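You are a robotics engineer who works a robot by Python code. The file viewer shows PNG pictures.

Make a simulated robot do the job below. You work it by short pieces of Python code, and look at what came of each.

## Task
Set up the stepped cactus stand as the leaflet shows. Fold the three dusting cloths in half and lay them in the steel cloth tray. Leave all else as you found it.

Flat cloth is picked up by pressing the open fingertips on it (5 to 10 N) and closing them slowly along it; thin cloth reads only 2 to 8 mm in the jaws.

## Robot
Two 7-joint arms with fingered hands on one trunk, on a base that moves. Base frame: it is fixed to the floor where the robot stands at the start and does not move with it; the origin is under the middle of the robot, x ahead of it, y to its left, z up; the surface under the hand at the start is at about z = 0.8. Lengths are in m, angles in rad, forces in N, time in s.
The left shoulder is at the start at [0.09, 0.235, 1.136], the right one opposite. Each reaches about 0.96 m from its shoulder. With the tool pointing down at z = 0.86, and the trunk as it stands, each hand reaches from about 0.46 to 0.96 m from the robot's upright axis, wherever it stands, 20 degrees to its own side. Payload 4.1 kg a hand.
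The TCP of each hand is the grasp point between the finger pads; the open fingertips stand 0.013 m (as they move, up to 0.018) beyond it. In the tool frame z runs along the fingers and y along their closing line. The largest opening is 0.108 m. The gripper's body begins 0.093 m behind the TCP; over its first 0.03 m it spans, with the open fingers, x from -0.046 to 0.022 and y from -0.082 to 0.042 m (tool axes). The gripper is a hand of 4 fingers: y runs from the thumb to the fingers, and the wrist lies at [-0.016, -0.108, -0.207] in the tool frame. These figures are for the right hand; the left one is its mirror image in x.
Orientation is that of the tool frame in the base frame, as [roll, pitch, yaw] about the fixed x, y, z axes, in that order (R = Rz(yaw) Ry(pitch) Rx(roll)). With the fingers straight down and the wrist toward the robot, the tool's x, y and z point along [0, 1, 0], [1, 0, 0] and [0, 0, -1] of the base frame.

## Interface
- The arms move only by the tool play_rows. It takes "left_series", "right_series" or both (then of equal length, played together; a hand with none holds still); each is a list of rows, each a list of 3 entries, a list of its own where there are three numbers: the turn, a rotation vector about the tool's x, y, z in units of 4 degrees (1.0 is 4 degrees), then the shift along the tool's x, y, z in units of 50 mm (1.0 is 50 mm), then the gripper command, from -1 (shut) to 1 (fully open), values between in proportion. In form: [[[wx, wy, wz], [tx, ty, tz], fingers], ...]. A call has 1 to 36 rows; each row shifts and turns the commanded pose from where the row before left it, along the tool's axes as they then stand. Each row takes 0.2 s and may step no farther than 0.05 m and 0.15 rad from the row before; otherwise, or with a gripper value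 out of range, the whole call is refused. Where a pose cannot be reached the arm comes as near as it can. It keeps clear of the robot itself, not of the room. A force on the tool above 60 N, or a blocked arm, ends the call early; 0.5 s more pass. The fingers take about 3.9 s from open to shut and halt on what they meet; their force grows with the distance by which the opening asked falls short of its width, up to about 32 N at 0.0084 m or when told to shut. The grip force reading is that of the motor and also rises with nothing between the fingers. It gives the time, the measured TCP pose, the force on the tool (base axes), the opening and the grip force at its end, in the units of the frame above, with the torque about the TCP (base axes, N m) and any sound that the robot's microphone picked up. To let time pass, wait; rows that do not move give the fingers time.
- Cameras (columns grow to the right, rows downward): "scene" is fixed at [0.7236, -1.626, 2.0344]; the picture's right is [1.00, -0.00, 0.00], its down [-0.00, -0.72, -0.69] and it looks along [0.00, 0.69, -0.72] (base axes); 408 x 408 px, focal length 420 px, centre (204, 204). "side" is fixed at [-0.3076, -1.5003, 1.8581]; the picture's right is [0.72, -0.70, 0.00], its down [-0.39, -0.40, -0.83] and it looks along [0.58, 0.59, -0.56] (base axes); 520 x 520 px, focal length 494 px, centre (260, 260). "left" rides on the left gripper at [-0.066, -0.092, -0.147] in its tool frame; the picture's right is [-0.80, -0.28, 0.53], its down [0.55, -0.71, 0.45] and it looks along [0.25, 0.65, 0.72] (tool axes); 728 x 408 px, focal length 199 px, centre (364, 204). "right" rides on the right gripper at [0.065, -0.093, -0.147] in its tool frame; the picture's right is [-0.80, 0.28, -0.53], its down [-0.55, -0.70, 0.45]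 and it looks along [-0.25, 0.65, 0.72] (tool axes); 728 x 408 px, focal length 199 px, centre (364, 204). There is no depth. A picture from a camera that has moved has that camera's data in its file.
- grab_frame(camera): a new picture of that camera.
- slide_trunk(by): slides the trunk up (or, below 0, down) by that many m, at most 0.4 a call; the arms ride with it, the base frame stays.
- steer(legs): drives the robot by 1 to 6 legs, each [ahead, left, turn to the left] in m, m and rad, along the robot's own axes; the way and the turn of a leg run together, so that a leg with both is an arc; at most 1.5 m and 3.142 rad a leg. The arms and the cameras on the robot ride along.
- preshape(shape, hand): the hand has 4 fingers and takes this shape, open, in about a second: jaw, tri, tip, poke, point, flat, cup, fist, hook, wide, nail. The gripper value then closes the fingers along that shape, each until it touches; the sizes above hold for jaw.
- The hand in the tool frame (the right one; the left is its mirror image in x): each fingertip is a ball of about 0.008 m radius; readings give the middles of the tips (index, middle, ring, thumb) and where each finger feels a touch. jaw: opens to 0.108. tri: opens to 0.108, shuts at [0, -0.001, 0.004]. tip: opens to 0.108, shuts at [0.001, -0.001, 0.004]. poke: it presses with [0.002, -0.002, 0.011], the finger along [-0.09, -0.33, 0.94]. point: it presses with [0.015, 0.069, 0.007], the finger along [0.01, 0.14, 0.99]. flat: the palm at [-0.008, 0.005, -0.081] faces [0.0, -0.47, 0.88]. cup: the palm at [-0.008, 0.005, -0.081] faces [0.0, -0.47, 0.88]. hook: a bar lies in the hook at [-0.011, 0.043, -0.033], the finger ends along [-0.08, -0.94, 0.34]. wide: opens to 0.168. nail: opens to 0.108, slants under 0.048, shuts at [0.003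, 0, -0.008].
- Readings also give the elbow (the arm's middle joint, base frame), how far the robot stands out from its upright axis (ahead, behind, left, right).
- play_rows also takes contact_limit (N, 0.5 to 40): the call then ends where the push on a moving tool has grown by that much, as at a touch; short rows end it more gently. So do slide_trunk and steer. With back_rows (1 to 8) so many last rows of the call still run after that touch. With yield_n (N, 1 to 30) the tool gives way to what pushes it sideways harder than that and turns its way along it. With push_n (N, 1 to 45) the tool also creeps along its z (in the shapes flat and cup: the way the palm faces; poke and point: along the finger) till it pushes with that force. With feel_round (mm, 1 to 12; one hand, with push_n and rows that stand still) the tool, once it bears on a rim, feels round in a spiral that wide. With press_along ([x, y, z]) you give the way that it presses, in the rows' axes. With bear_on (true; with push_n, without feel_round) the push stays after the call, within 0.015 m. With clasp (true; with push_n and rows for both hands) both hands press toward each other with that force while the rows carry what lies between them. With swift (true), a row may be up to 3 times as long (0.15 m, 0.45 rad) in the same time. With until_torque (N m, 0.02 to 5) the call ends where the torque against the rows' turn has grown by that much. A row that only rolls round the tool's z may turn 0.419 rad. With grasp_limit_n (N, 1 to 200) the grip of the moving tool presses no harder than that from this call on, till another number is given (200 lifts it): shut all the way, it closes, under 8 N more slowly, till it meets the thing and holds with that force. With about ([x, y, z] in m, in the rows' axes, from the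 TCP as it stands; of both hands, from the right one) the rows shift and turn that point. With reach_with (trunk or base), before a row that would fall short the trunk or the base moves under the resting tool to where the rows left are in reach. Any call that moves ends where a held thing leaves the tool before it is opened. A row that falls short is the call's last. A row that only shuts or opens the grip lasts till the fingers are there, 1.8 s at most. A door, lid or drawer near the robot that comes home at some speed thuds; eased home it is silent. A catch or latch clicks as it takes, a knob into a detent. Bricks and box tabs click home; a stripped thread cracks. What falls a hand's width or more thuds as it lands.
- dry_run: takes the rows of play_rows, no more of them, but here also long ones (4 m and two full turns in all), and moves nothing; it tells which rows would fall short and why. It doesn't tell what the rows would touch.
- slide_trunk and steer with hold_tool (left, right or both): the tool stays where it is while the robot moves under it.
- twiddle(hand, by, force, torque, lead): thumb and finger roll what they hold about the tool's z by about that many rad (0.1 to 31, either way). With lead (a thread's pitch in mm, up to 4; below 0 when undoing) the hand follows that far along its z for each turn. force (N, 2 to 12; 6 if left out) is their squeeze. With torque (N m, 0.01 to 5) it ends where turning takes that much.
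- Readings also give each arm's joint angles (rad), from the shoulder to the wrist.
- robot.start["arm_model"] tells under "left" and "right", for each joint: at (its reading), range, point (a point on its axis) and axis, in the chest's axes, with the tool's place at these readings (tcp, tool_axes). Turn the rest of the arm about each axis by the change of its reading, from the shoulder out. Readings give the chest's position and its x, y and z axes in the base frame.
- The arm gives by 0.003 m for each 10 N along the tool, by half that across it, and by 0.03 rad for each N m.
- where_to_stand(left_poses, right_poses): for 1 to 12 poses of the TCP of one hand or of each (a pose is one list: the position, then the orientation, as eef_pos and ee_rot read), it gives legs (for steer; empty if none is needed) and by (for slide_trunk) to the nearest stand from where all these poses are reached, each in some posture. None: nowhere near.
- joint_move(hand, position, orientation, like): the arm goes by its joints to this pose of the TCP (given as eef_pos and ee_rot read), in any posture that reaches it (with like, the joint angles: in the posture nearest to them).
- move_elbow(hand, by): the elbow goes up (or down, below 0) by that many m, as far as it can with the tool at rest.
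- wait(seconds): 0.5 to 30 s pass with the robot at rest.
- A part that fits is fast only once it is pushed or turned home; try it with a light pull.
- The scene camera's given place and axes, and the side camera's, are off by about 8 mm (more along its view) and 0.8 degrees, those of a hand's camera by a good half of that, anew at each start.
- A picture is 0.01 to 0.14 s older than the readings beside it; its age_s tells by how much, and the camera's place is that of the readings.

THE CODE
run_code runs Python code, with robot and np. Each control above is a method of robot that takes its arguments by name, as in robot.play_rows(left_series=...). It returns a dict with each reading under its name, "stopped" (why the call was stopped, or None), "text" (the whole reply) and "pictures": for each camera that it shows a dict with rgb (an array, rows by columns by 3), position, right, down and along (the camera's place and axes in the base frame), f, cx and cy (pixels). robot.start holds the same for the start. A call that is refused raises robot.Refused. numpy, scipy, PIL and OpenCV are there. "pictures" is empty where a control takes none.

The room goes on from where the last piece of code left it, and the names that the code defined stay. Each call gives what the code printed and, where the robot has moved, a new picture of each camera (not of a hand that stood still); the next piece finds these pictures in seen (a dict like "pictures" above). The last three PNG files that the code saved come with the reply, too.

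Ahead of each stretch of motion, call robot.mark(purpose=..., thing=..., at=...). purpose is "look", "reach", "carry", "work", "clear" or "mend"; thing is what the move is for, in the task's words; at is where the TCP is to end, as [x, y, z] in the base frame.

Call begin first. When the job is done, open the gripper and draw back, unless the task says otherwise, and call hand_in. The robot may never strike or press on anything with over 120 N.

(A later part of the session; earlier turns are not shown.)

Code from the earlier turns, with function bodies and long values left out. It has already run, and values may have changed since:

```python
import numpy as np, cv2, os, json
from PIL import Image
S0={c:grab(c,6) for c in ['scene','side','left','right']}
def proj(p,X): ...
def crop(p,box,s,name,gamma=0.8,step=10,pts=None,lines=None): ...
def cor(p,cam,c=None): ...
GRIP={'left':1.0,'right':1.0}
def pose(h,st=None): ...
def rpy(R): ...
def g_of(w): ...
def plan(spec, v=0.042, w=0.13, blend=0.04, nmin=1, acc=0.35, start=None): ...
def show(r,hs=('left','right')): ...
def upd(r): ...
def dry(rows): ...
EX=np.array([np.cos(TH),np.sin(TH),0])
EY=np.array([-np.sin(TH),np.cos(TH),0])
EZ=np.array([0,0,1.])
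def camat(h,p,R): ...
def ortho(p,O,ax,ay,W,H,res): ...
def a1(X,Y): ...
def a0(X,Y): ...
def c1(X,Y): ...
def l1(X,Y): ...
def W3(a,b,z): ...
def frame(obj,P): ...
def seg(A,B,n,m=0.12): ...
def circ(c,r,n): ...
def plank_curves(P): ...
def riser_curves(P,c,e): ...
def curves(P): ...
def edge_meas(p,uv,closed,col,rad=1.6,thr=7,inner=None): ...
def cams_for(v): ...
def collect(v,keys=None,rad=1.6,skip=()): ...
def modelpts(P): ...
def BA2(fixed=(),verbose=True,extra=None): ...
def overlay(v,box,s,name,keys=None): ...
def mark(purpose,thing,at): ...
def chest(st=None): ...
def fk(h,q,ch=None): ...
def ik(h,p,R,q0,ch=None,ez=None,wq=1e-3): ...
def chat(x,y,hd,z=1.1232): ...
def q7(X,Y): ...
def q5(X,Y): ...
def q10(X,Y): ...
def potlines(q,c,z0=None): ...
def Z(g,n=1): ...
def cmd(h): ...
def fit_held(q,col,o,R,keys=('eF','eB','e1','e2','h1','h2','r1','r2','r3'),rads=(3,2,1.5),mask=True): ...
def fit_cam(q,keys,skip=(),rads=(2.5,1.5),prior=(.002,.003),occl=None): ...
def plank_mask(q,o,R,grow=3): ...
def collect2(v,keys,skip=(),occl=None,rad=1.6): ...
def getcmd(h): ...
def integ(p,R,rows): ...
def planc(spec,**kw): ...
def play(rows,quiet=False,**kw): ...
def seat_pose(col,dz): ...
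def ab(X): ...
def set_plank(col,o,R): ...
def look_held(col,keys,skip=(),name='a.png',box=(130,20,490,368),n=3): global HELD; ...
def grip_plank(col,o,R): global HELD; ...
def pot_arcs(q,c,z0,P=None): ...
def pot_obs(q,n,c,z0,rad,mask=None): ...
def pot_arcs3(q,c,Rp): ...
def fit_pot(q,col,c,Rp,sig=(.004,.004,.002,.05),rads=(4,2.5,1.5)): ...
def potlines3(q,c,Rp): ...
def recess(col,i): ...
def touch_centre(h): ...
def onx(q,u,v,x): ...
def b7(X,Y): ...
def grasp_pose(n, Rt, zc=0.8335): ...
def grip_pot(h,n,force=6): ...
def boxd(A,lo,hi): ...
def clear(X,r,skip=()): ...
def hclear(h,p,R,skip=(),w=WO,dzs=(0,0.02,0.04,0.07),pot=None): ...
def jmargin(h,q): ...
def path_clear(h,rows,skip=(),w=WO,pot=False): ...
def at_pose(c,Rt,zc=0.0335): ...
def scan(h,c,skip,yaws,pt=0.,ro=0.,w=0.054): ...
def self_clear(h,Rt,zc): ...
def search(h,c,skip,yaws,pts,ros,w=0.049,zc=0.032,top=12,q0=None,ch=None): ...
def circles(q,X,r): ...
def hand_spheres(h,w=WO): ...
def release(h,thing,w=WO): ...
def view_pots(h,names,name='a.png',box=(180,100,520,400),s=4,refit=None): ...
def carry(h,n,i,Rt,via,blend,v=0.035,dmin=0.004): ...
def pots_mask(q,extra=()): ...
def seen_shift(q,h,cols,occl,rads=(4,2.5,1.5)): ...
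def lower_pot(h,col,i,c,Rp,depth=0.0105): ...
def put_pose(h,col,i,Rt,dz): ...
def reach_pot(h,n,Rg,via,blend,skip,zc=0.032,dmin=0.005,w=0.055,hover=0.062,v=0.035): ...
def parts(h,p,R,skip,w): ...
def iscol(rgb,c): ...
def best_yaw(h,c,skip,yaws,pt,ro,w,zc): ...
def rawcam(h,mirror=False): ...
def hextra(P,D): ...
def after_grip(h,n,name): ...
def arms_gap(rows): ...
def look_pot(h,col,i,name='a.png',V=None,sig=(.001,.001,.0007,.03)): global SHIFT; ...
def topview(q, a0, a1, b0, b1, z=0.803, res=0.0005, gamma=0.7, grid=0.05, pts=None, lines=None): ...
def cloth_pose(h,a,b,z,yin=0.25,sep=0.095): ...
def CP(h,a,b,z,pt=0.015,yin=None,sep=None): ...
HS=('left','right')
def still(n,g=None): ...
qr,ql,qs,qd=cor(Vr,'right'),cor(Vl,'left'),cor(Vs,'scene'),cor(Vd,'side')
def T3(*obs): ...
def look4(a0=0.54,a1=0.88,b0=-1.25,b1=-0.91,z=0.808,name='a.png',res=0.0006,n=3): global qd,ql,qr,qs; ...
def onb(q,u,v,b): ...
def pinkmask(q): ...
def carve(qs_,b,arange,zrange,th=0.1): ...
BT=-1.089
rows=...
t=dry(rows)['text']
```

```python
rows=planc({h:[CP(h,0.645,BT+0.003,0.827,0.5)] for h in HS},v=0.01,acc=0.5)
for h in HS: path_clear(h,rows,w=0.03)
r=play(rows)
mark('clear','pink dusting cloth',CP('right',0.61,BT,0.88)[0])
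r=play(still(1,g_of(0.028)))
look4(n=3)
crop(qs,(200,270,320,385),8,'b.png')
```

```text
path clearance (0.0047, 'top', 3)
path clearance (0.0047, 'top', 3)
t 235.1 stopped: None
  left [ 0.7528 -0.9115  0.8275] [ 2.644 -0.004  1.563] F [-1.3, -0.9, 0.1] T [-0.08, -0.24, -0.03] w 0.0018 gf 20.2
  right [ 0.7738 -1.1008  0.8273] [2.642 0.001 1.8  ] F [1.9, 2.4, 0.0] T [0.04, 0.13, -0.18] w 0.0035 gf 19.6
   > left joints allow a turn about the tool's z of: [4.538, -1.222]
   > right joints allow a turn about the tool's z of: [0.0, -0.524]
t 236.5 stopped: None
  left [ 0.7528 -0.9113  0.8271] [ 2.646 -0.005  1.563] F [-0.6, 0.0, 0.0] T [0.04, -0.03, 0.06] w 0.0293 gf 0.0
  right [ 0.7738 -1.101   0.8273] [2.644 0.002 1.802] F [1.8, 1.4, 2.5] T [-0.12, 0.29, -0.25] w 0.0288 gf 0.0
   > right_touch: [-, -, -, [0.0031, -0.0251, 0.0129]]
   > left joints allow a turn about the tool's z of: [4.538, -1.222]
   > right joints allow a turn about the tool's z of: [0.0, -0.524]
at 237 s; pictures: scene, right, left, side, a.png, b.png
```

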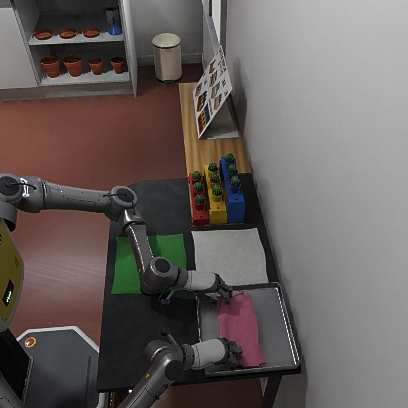

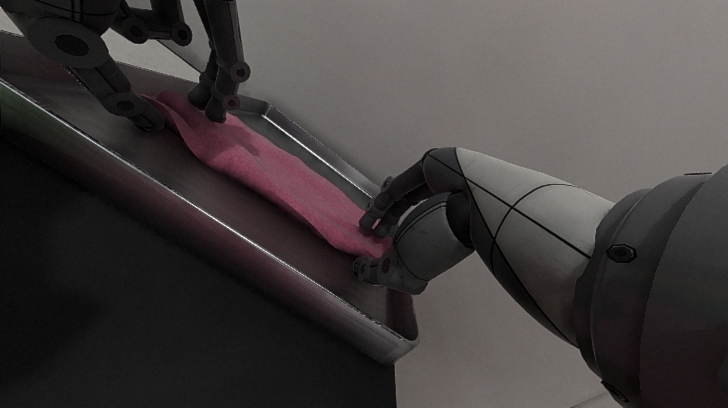

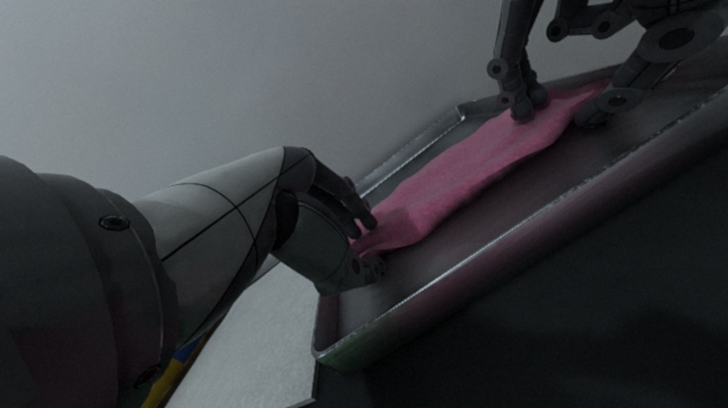

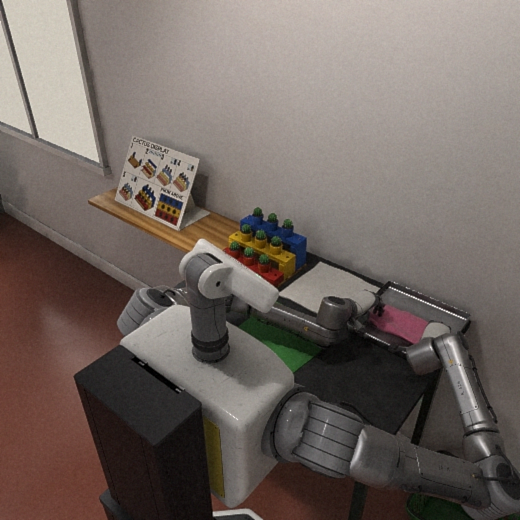

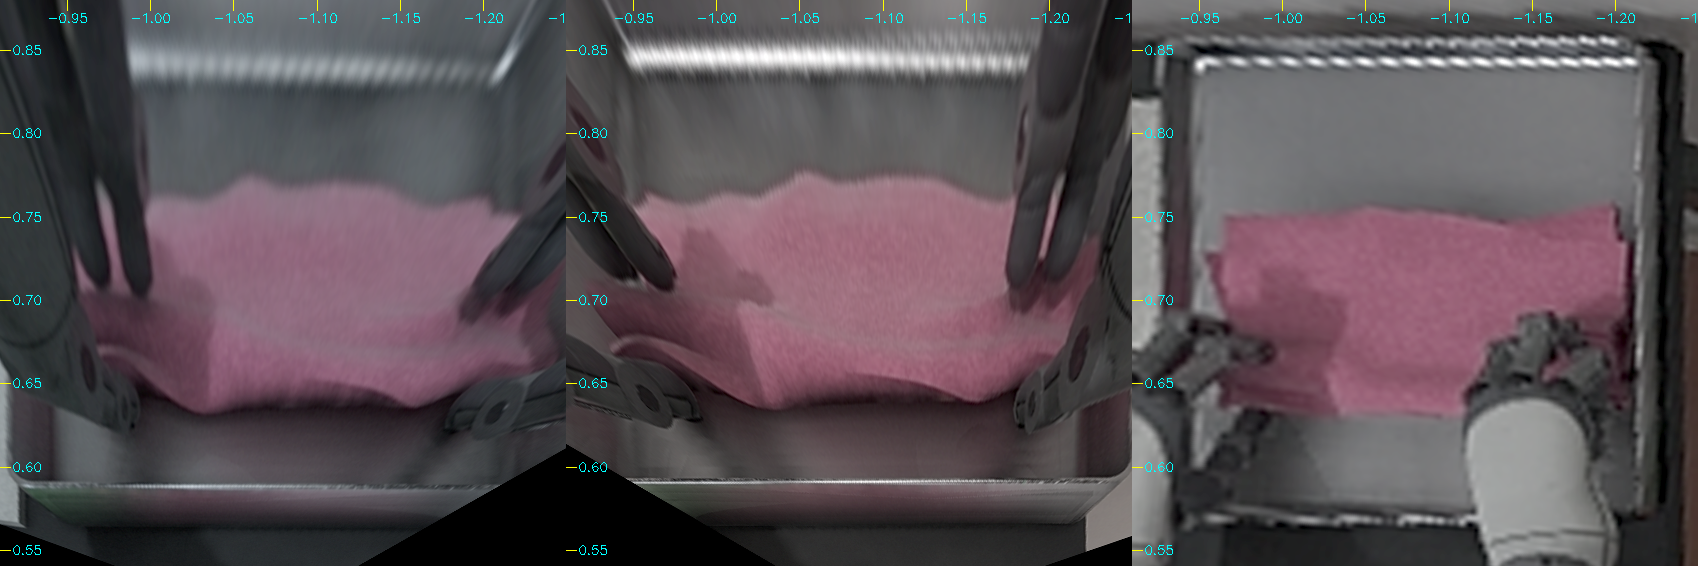

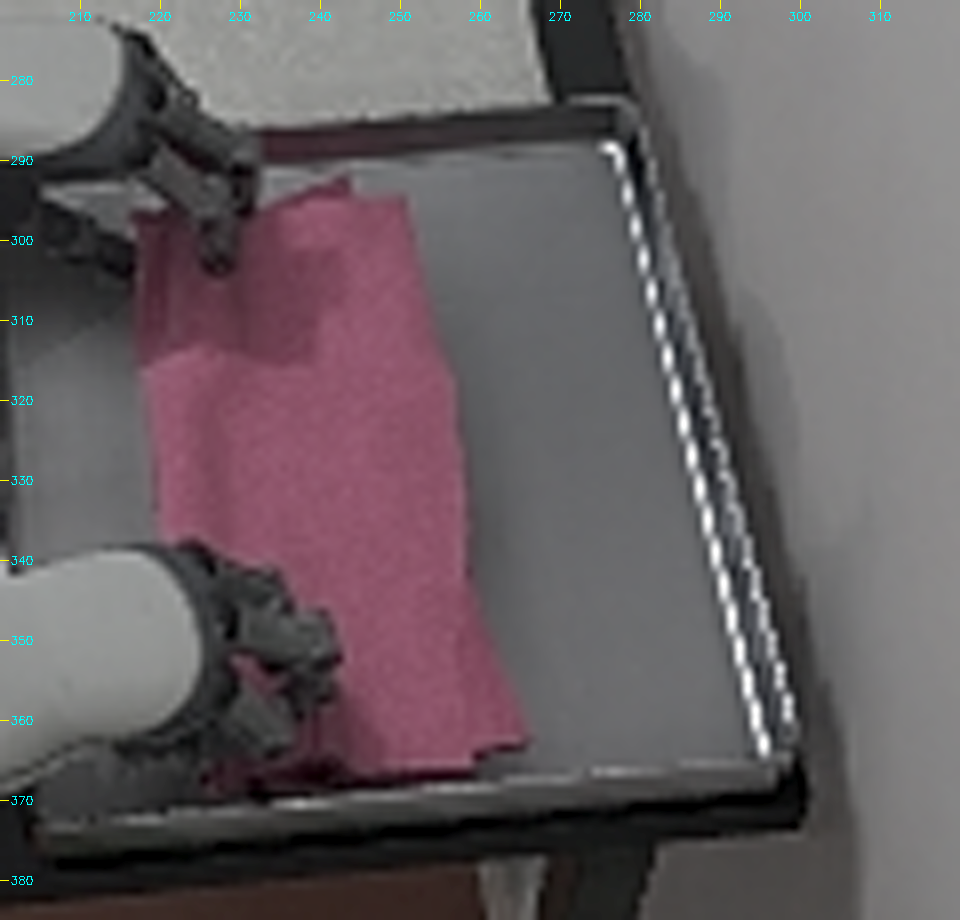

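```python
print(type(S0),list(S0.keys())[:8])
q0=cor(S0['scene'] if 'scene' in S0 else S0['pictures']['scene'],'scene')
Image.fromarray(topview(q0,0.25,0.87,-1.25,-0.62,z=0.803,res=0.0006)).save('a.png')
def edges_along_a(q,b,a0,a1,z=0.803):
    A=np.arange(a0,a1,0.001); out=[]
    v=0
    for db in np.linspace(-0.012,0.012,7):
        uv=proj(q,A[:,None]*EX+(b+db)*EY+z*EZ).astype(np.float32)
        v=v+cv2.remap(q['rgb'].astype(np.float32),uv[:,:1]-0.5,uv[:,1:]-0.5,cv2.INTER_LINEAR)[:,0].max(-1)
    g=np.gradient(cv2.GaussianBlur(v.reshape(-1,1),(0,0),2)[:,0]); n=len(A)//4
    e0,e1=A[np.argmax(g[:n])],A[-n:][np.argmin(g[-n:])]
    return round(e0,4),round(e1,4),round((e0+e1)/2,4)
for nm,bs,a0,a1 in [('pink',(-0.986,-1.176),0.272,0.555),('green',(-0.704,-0.894),0.272,0.555),('white',(-0.715,-0.895),0.558,0.845)]:
    print(nm,[edges_along_a(q0,b,a0,a1) for b in bs])
```

```text
<class 'dict'> ['scene', 'side', 'left', 'right']
pink [(np.float64(0.291), np.float64(0.54), np.float64(0.4155)), (np.float64(0.286), np.float64(0.535), np.float64(0.4105))]
green [(np.float64(0.293), np.float64(0.54), np.float64(0.4165)), (np.float64(0.286), np.float64(0.535), np.float64(0.4105))]
white [(np.float64(0.578), np.float64(0.826), np.float64(0.702)), (np.float64(0.572), np.float64(0.821), np.float64(0.6965))]
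at 237 s; pictures: a.png
```

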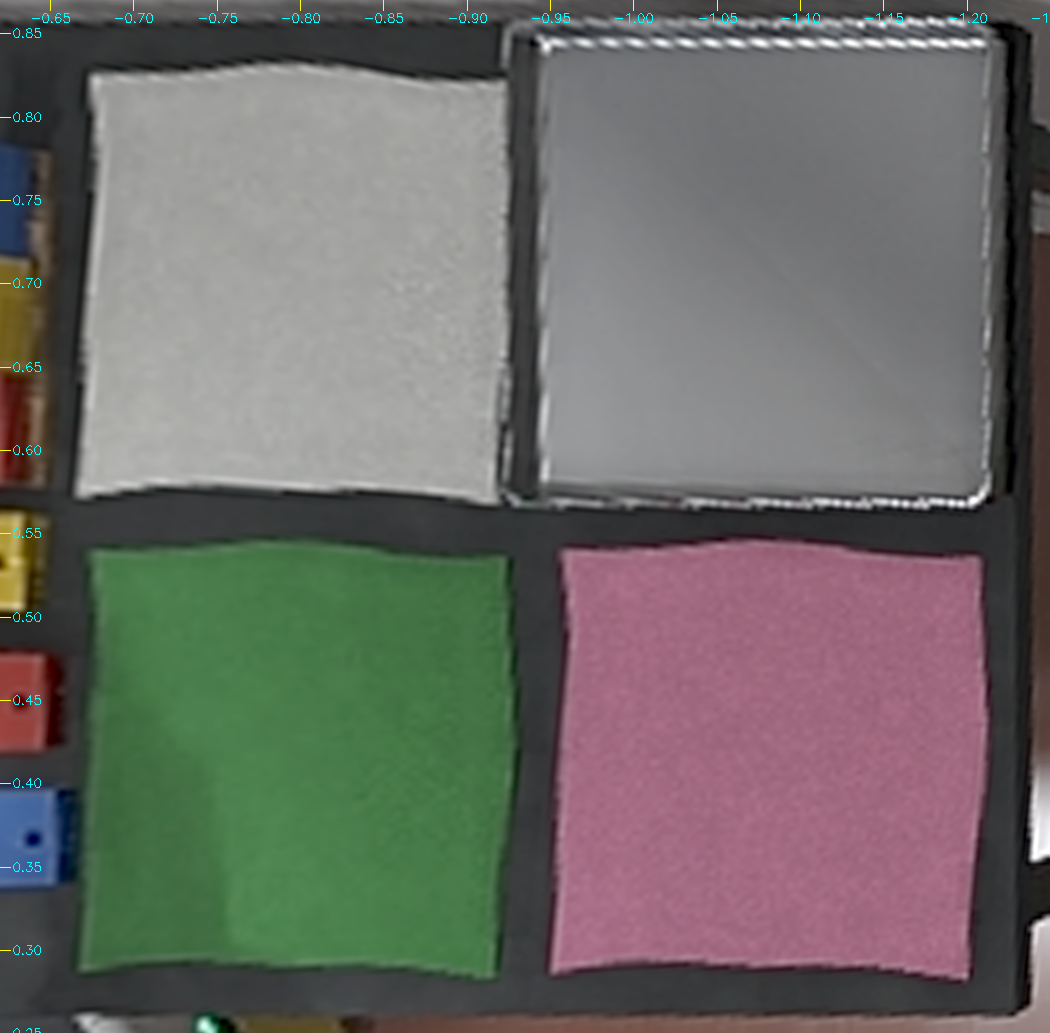

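```python
BG=-0.797; AG={'left':0.408,'right':0.405}; W0=g_of(0.048)
spec={}
for h in HS:
    pc,Rc=getcmd(h)
    spec[h]=[(pc-0.012*EX+[0,0,0.025],Rc),CP(h,0.61,-1.07,0.885,0.35)+(None,),CP(h,0.45,BG-0.03,0.885,0.05)+(W0,),CP(h,AG[h],BG,0.845),CP(h,AG[h],BG,0.817)]
rows=planc(spec,v=0.04,blend=[0.01,0.04,0.04,0.015],acc=0.25,w=0.12)
print([int(np.linalg.norm(x[1])*50) for x in rows['right_series']])
t=dry(rows)['text']; arms_gap(rows)
for h in HS: path_clear(h,rows,w=0.048)
if 'every row' in t:
    n0=3
    mark('reach','green dusting cloth',CP('right',AG['right'],BG,0.815)[0])
    r=play(rows)
    look4(n=3,name='a.png')
    crop(qs,(190,270,310,385),8,'b.png')
```

```text
[9, 18, 24, 34, 38, 38, 38, 38, 38, 38, 37, 36, 27, 18, 9]
15 rows: every row is in reach
left fingertips at the last pose, as now bent (base frame): [[0.506, -0.662, 0.814], [0.507, -0.642, 0.814], [0.476, -0.625, 0.876], [0.463, -0.651, 0.814]]
right fingertips at the last pose, as now bent (base frame): [[0.521, -0.827, 0.813], [0.526, -0.845, 0.812], [0.5, -0.869, 0.877], [0.481, -0.847, 0.814]]
arm centre-line gap 0.189 {'left': array([ 0.57,  1.35, -1.05,  2.46,  0.43, -1.16,  1.34]), 'right': array([ 0.93,  0.26, -0.9 ,  1.96, -2.78,  1.87, -1.98])}
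path clearance (0.0048, 'top', 0)
path clearance (0.0048, 'top', 0)
t 240.9 stopped: None
  left [ 0.485  -0.6518  0.8174] [3.129 0.    1.56 ] F [-1.3, 0.4, -1.1] T [-0.12, -0.27, 0.0] w 0.0466 gf 0.1
  right [ 0.5021 -0.8408  0.8172] [3.131 0.    1.803] F [0.3, 1.1, 0.5] T [-0.09, 0.19, -0.16] w 0.0482 gf 0.1
   > left joints allow a turn about the tool's z of: [4.363, -1.571]
   > right joints allow a turn about the tool's z of: [5.585, -1.047]
at 241 s; pictures: scene, right, left, side, a.png, b.png
```

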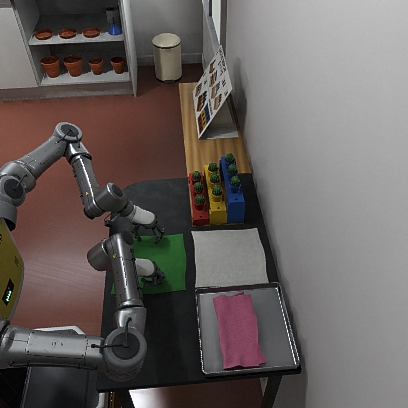

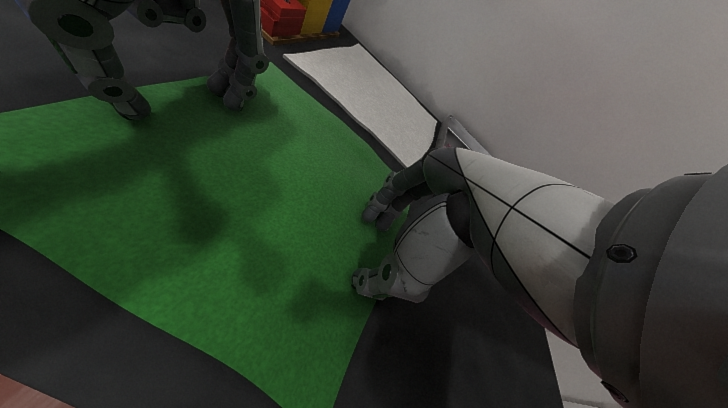

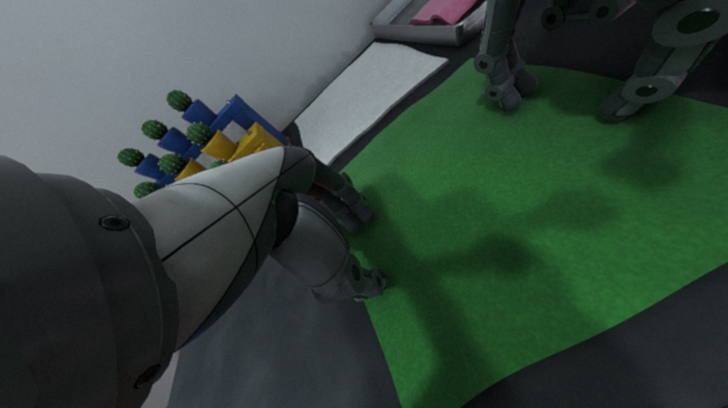

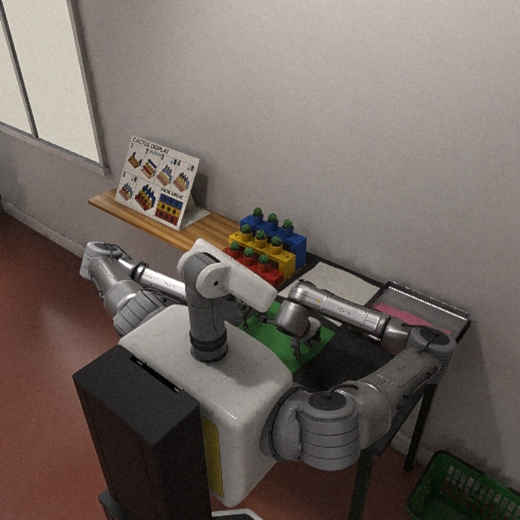

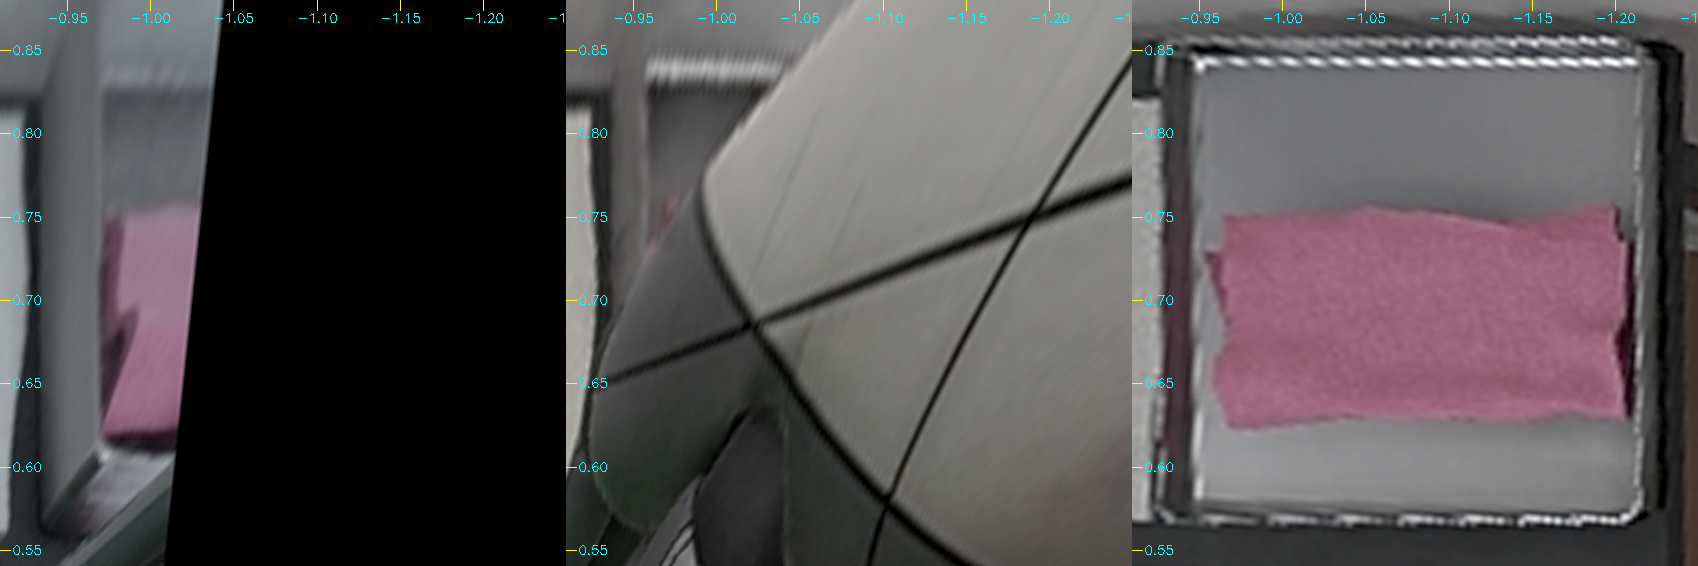

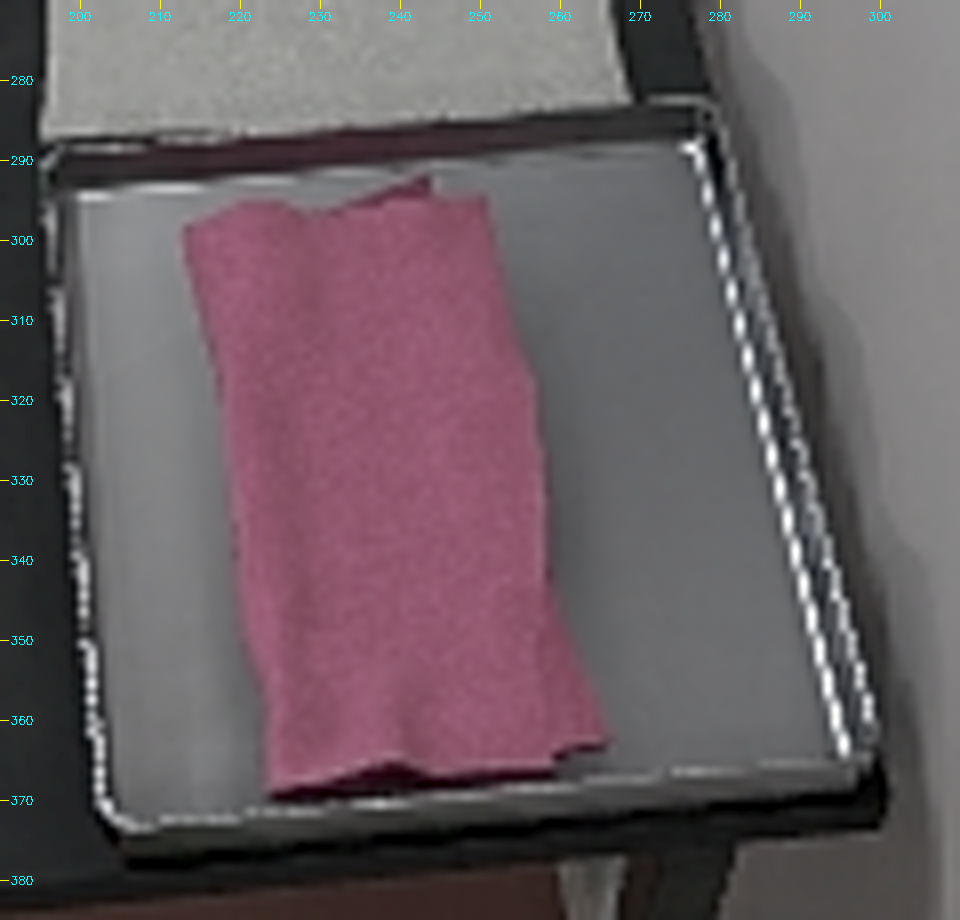

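```python
def pinch(thing):
    mark('work',thing,pose('right')[0]-[0,0,0.003])
    r=play(still(7),push_n=7.5,grasp_limit_n=20)
    if min(r['right_ft_force'][2],r['left_ft_force'][2])<5.5:
        print('press too light'); return None
    rows={h+'_series':[[[0,0,0],[0,0,0],g] for g in list(np.linspace(GRIP[h],g_of(0.014),6)[1:])+[-1]*3] for h in HS}
    r=play(rows,push_n=7)
    print(r['left_fingertips'],r['right_fingertips'])
    return r
r=pinch('green dusting cloth')
look4(0.24,0.60,-0.97,-0.63,z=0.804)
```

```text
t 242.8 stopped: None
  left [ 0.4849 -0.6517  0.8147] [ 3.126 -0.002  1.56 ] F [-0.8, 2.4, 8.6] T [0.09, -0.05, -0.02] w 0.0475 gf 0.0
  right [ 0.5021 -0.8408  0.8157] [3.133 0.    1.801] F [0.0, 0.6, 7.8] T [-0.1, 0.12, -0.21] w 0.0455 gf 0.0
   > left joints allow a turn about the tool's z of: [4.363, -1.222]
   > right joints allow a turn about the tool's z of: [5.585, -1.047]
t 246.5 stopped: None
  left [ 0.4868 -0.6516  0.8141] [3.121 0.    1.562] F [1.3, 2.9, 8.5] T [-0.11, -0.46, 0.1] w 0.0097 gf 20.2
  right [ 0.5039 -0.8404  0.8148] [ 3.126 -0.002  1.801] F [3.3, 2.5, 8.4] T [0.05, 0.12, -0.13] w 0.0099 gf 20.0
   > left joints allow a turn about the tool's z of: [4.363, -1.222]
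   > right joints allow a turn about the tool's z of: [5.585, -1.047]
[[-0.0086, 0.0143, 0.0043], [0.0086, 0.0107, 0.0029], [0.0275, -0.0045, -0.0713], [-0.0025, -0.0047, -0.0001]] [[0.0085, 0.0143, 0.0044], [-0.0089, 0.0102, 0.0034], [-0.0275, -0.0048, -0.0712], [0.0021, -0.0031, 0.0005]]
at 247 s; pictures: scene, right, left, side, a.png
```

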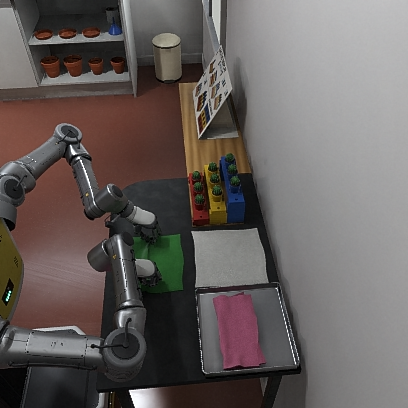

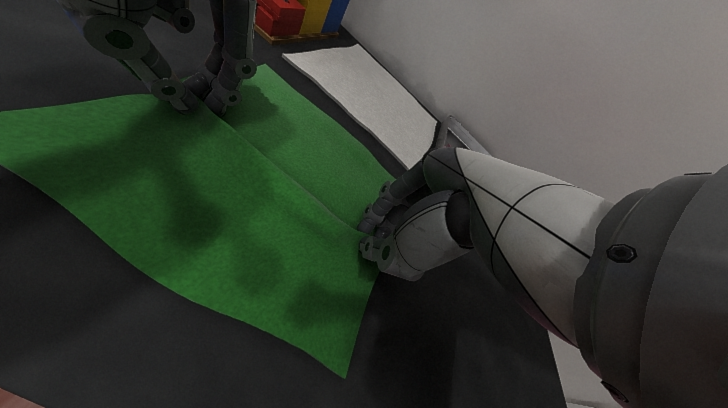

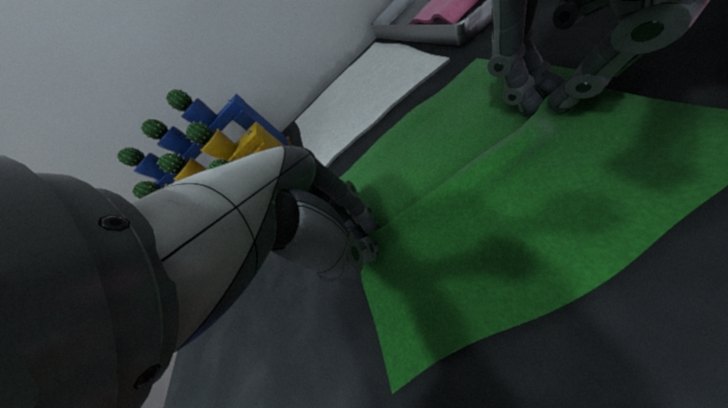

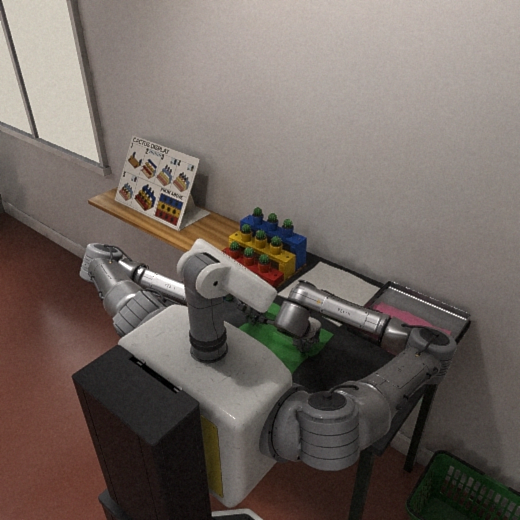

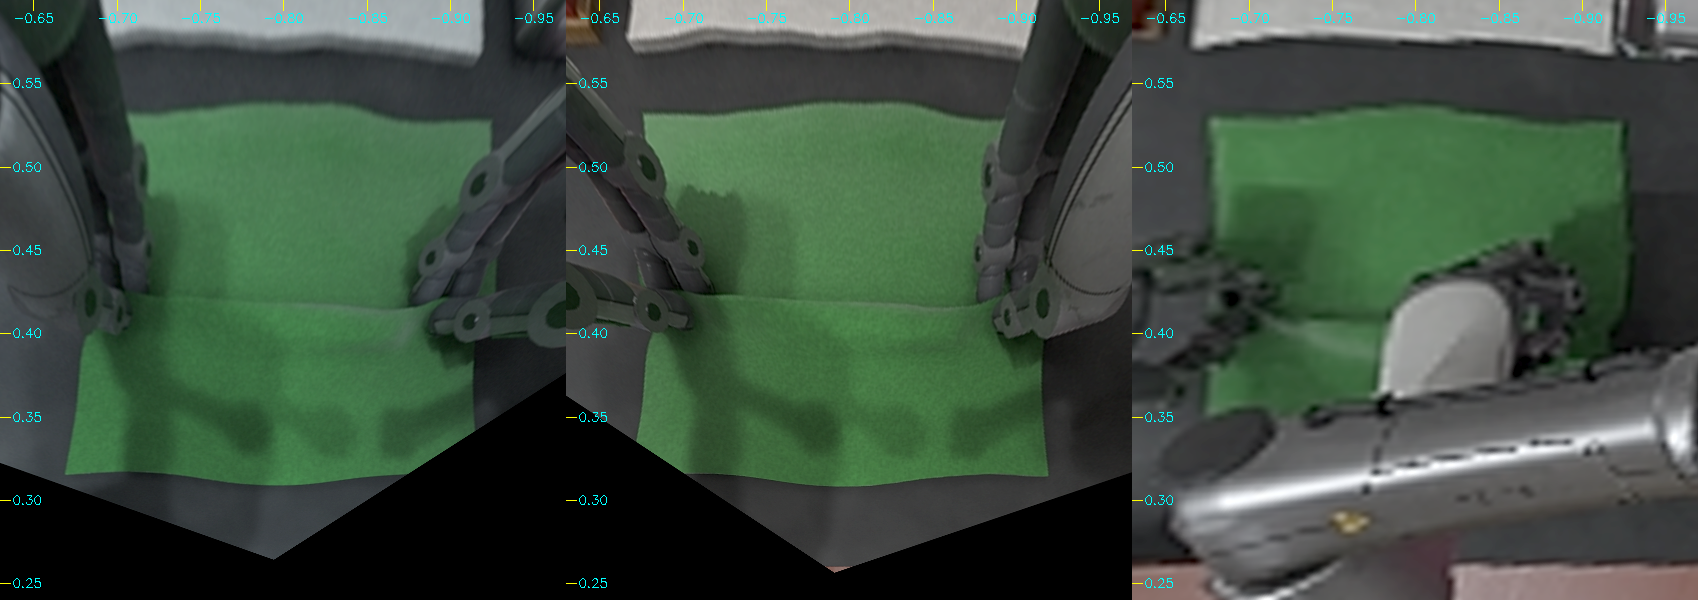

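```python
BT=-1.084
spec={h:[CP(h,AG[h]+0.012,BG-0.005,0.885),CP(h,0.46,BG-0.05,0.955),CP(h,0.50,BT+0.04,0.955),CP(h,0.515,BT,0.948)] for h in HS}
rows=planc(spec,v=0.025,blend=[0.02,0.04,0.02],acc=0.2)
print([int(np.linalg.norm(x[1])*50) for x in rows['right_series']])
t=dry(rows)['text']; arms_gap(rows)
for h in HS: path_clear(h,rows,w=0.01)
if 'every row' in t:
    mark('carry','green dusting cloth',CP('right',0.515,BT,0.948)[0])
    r=play(rows)
    look4(n=2)
    crop(qs,(140,280,230,390),9,'a.png',gamma=0.6)
    crop(qd,(320,290,450,400),8,'b.png',gamma=0.6)
```

```text
[6, 10, 15, 20, 24, 24, 24, 24, 24, 24, 24, 24, 24, 24, 24, 24, 20, 15, 10, 6]
20 rows: every row is in reach
left fingertips at the last pose, as now bent (base frame): [[0.637, -0.934, 0.944], [0.634, -0.916, 0.945], [0.617, -0.897, 1.019], [0.619, -0.926, 0.948]]
right fingertips at the last pose, as now bent (base frame): [[0.656, -1.102, 0.944], [0.657, -1.12, 0.945], [0.645, -1.141, 1.019], [0.641, -1.112, 0.948]]
arm centre-line gap 0.19 {'left': array([ 1.26,  0.59, -1.12,  2.07,  0.76, -1.69,  1.47]), 'right': array([ 1.19,  1.17, -0.96,  1.93, -2.04,  1.27, -2.22])}
path clearance (-0.0007, 'top', 0)
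path clearance (0.0015, 'top', 0)
t 251.8 stopped: None
  left [ 0.6232 -0.924   0.9485] [3.124 0.    1.56 ] F [0.3, 0.7, -1.8] T [-0.14, -0.18, -0.14] w 0.0092 gf 20.1
  right [ 0.6446 -1.1138  0.9479] [3.126 0.    1.803] F [0.5, 1.0, 0.7] T [-0.13, 0.19, -0.15] w 0.0051 gf 19.5
   > left joints allow a turn about the tool's z of: [4.189, -1.571]
   > right joints allow a turn about the tool's z of: [5.585, -0.524]
at 252 s; pictures: scene, right, left, side, a.png, b.png
```

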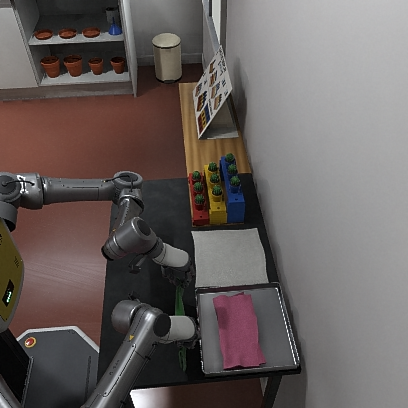

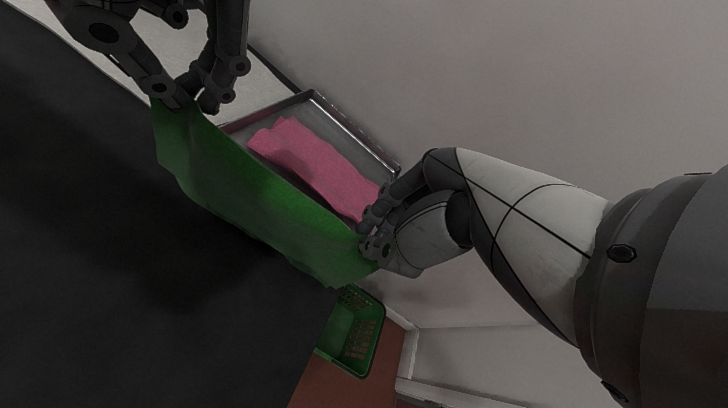

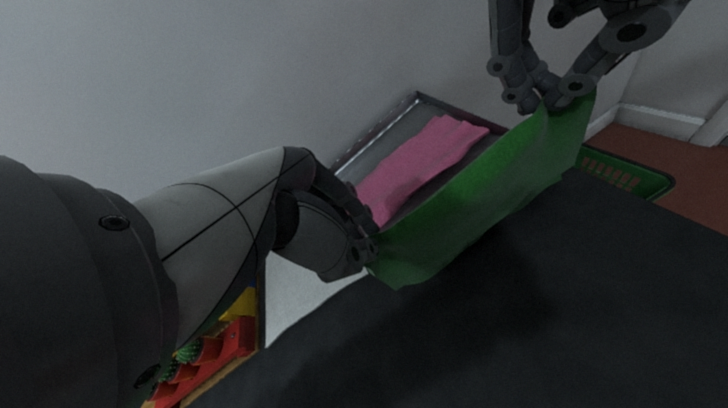

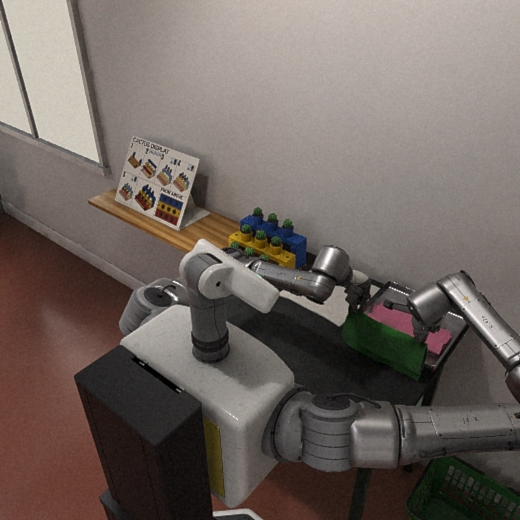

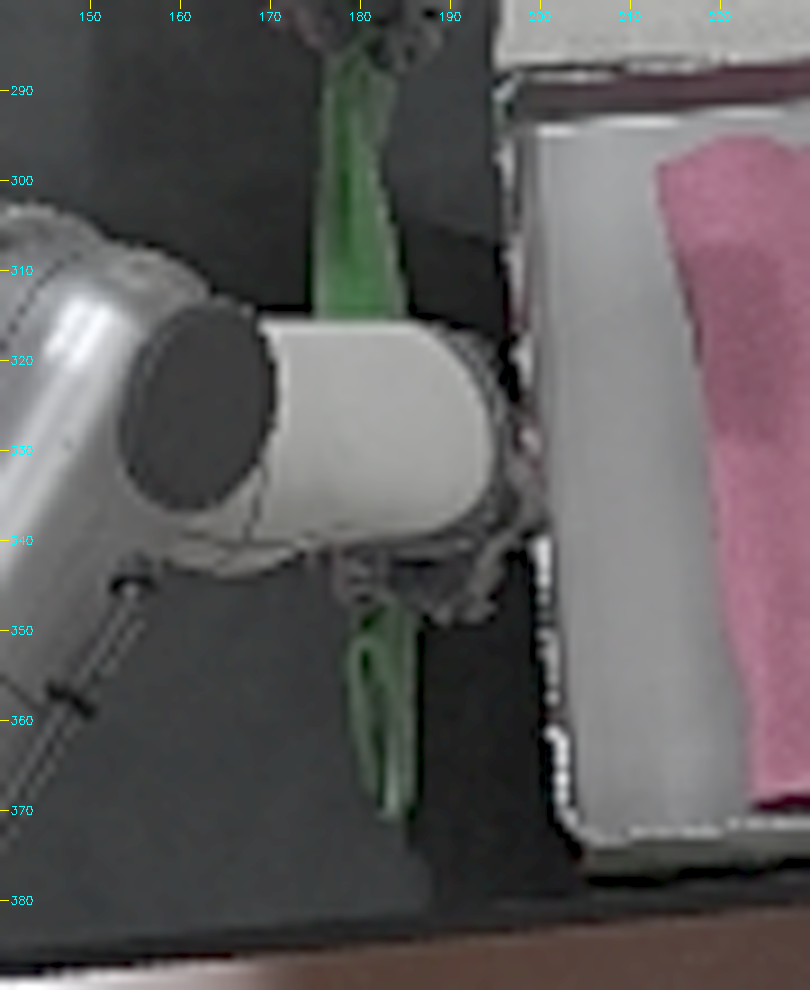

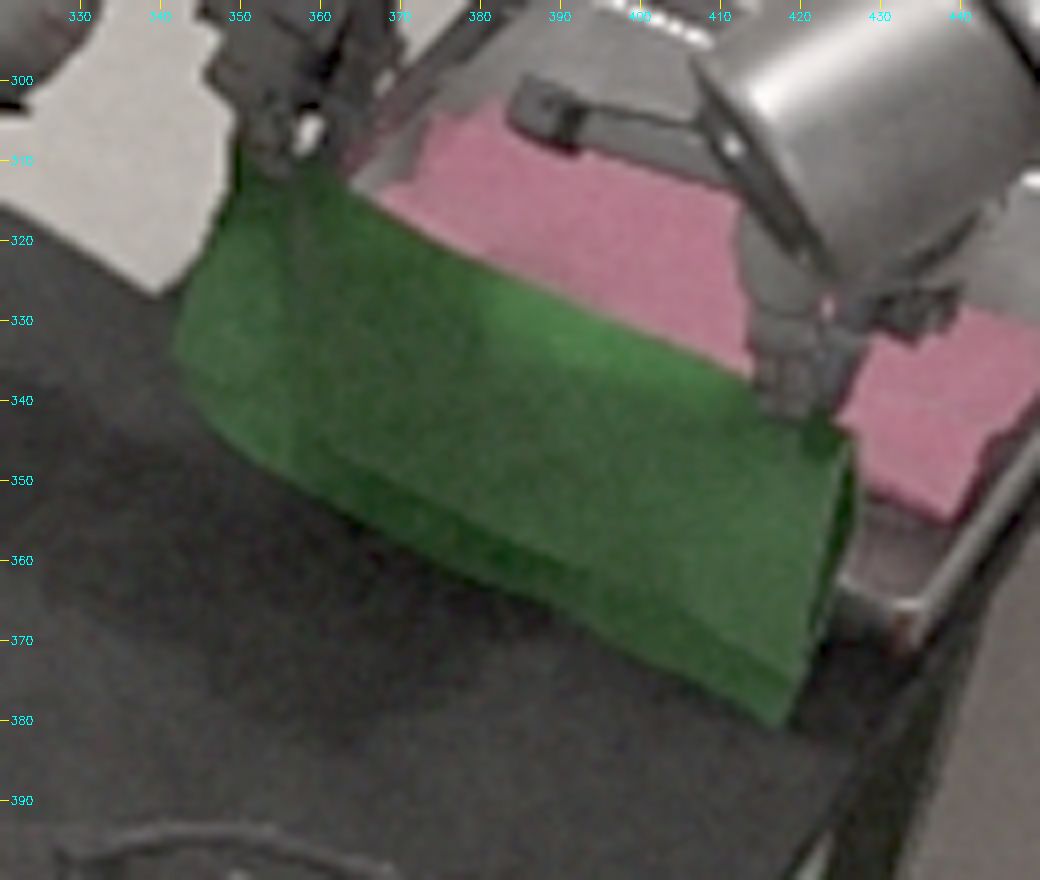

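```python
look4(n=4)
crop(qr,(120,70,400,320),4,'a.png',step=20,gamma=0.45)
crop(ql,(340,70,620,320),4,'b.png',step=20,gamma=0.45)
crop(qs,(160,270,210,330),16,'c.png',gamma=0.5)
print('near-right',T3((qd,420,376),(qs,182.5,369)),'far-right',T3((qd,418,381),(qs,184.5,371)))
```

```text
near-right (array([ 0.5094, -1.2047,  0.83  ]), [0.0007, 0.0007]) far-right (array([ 0.5143, -1.201 ,  0.8039]), [0.0013, 0.0013])
at 252 s; pictures: a.png, b.png, c.png
```

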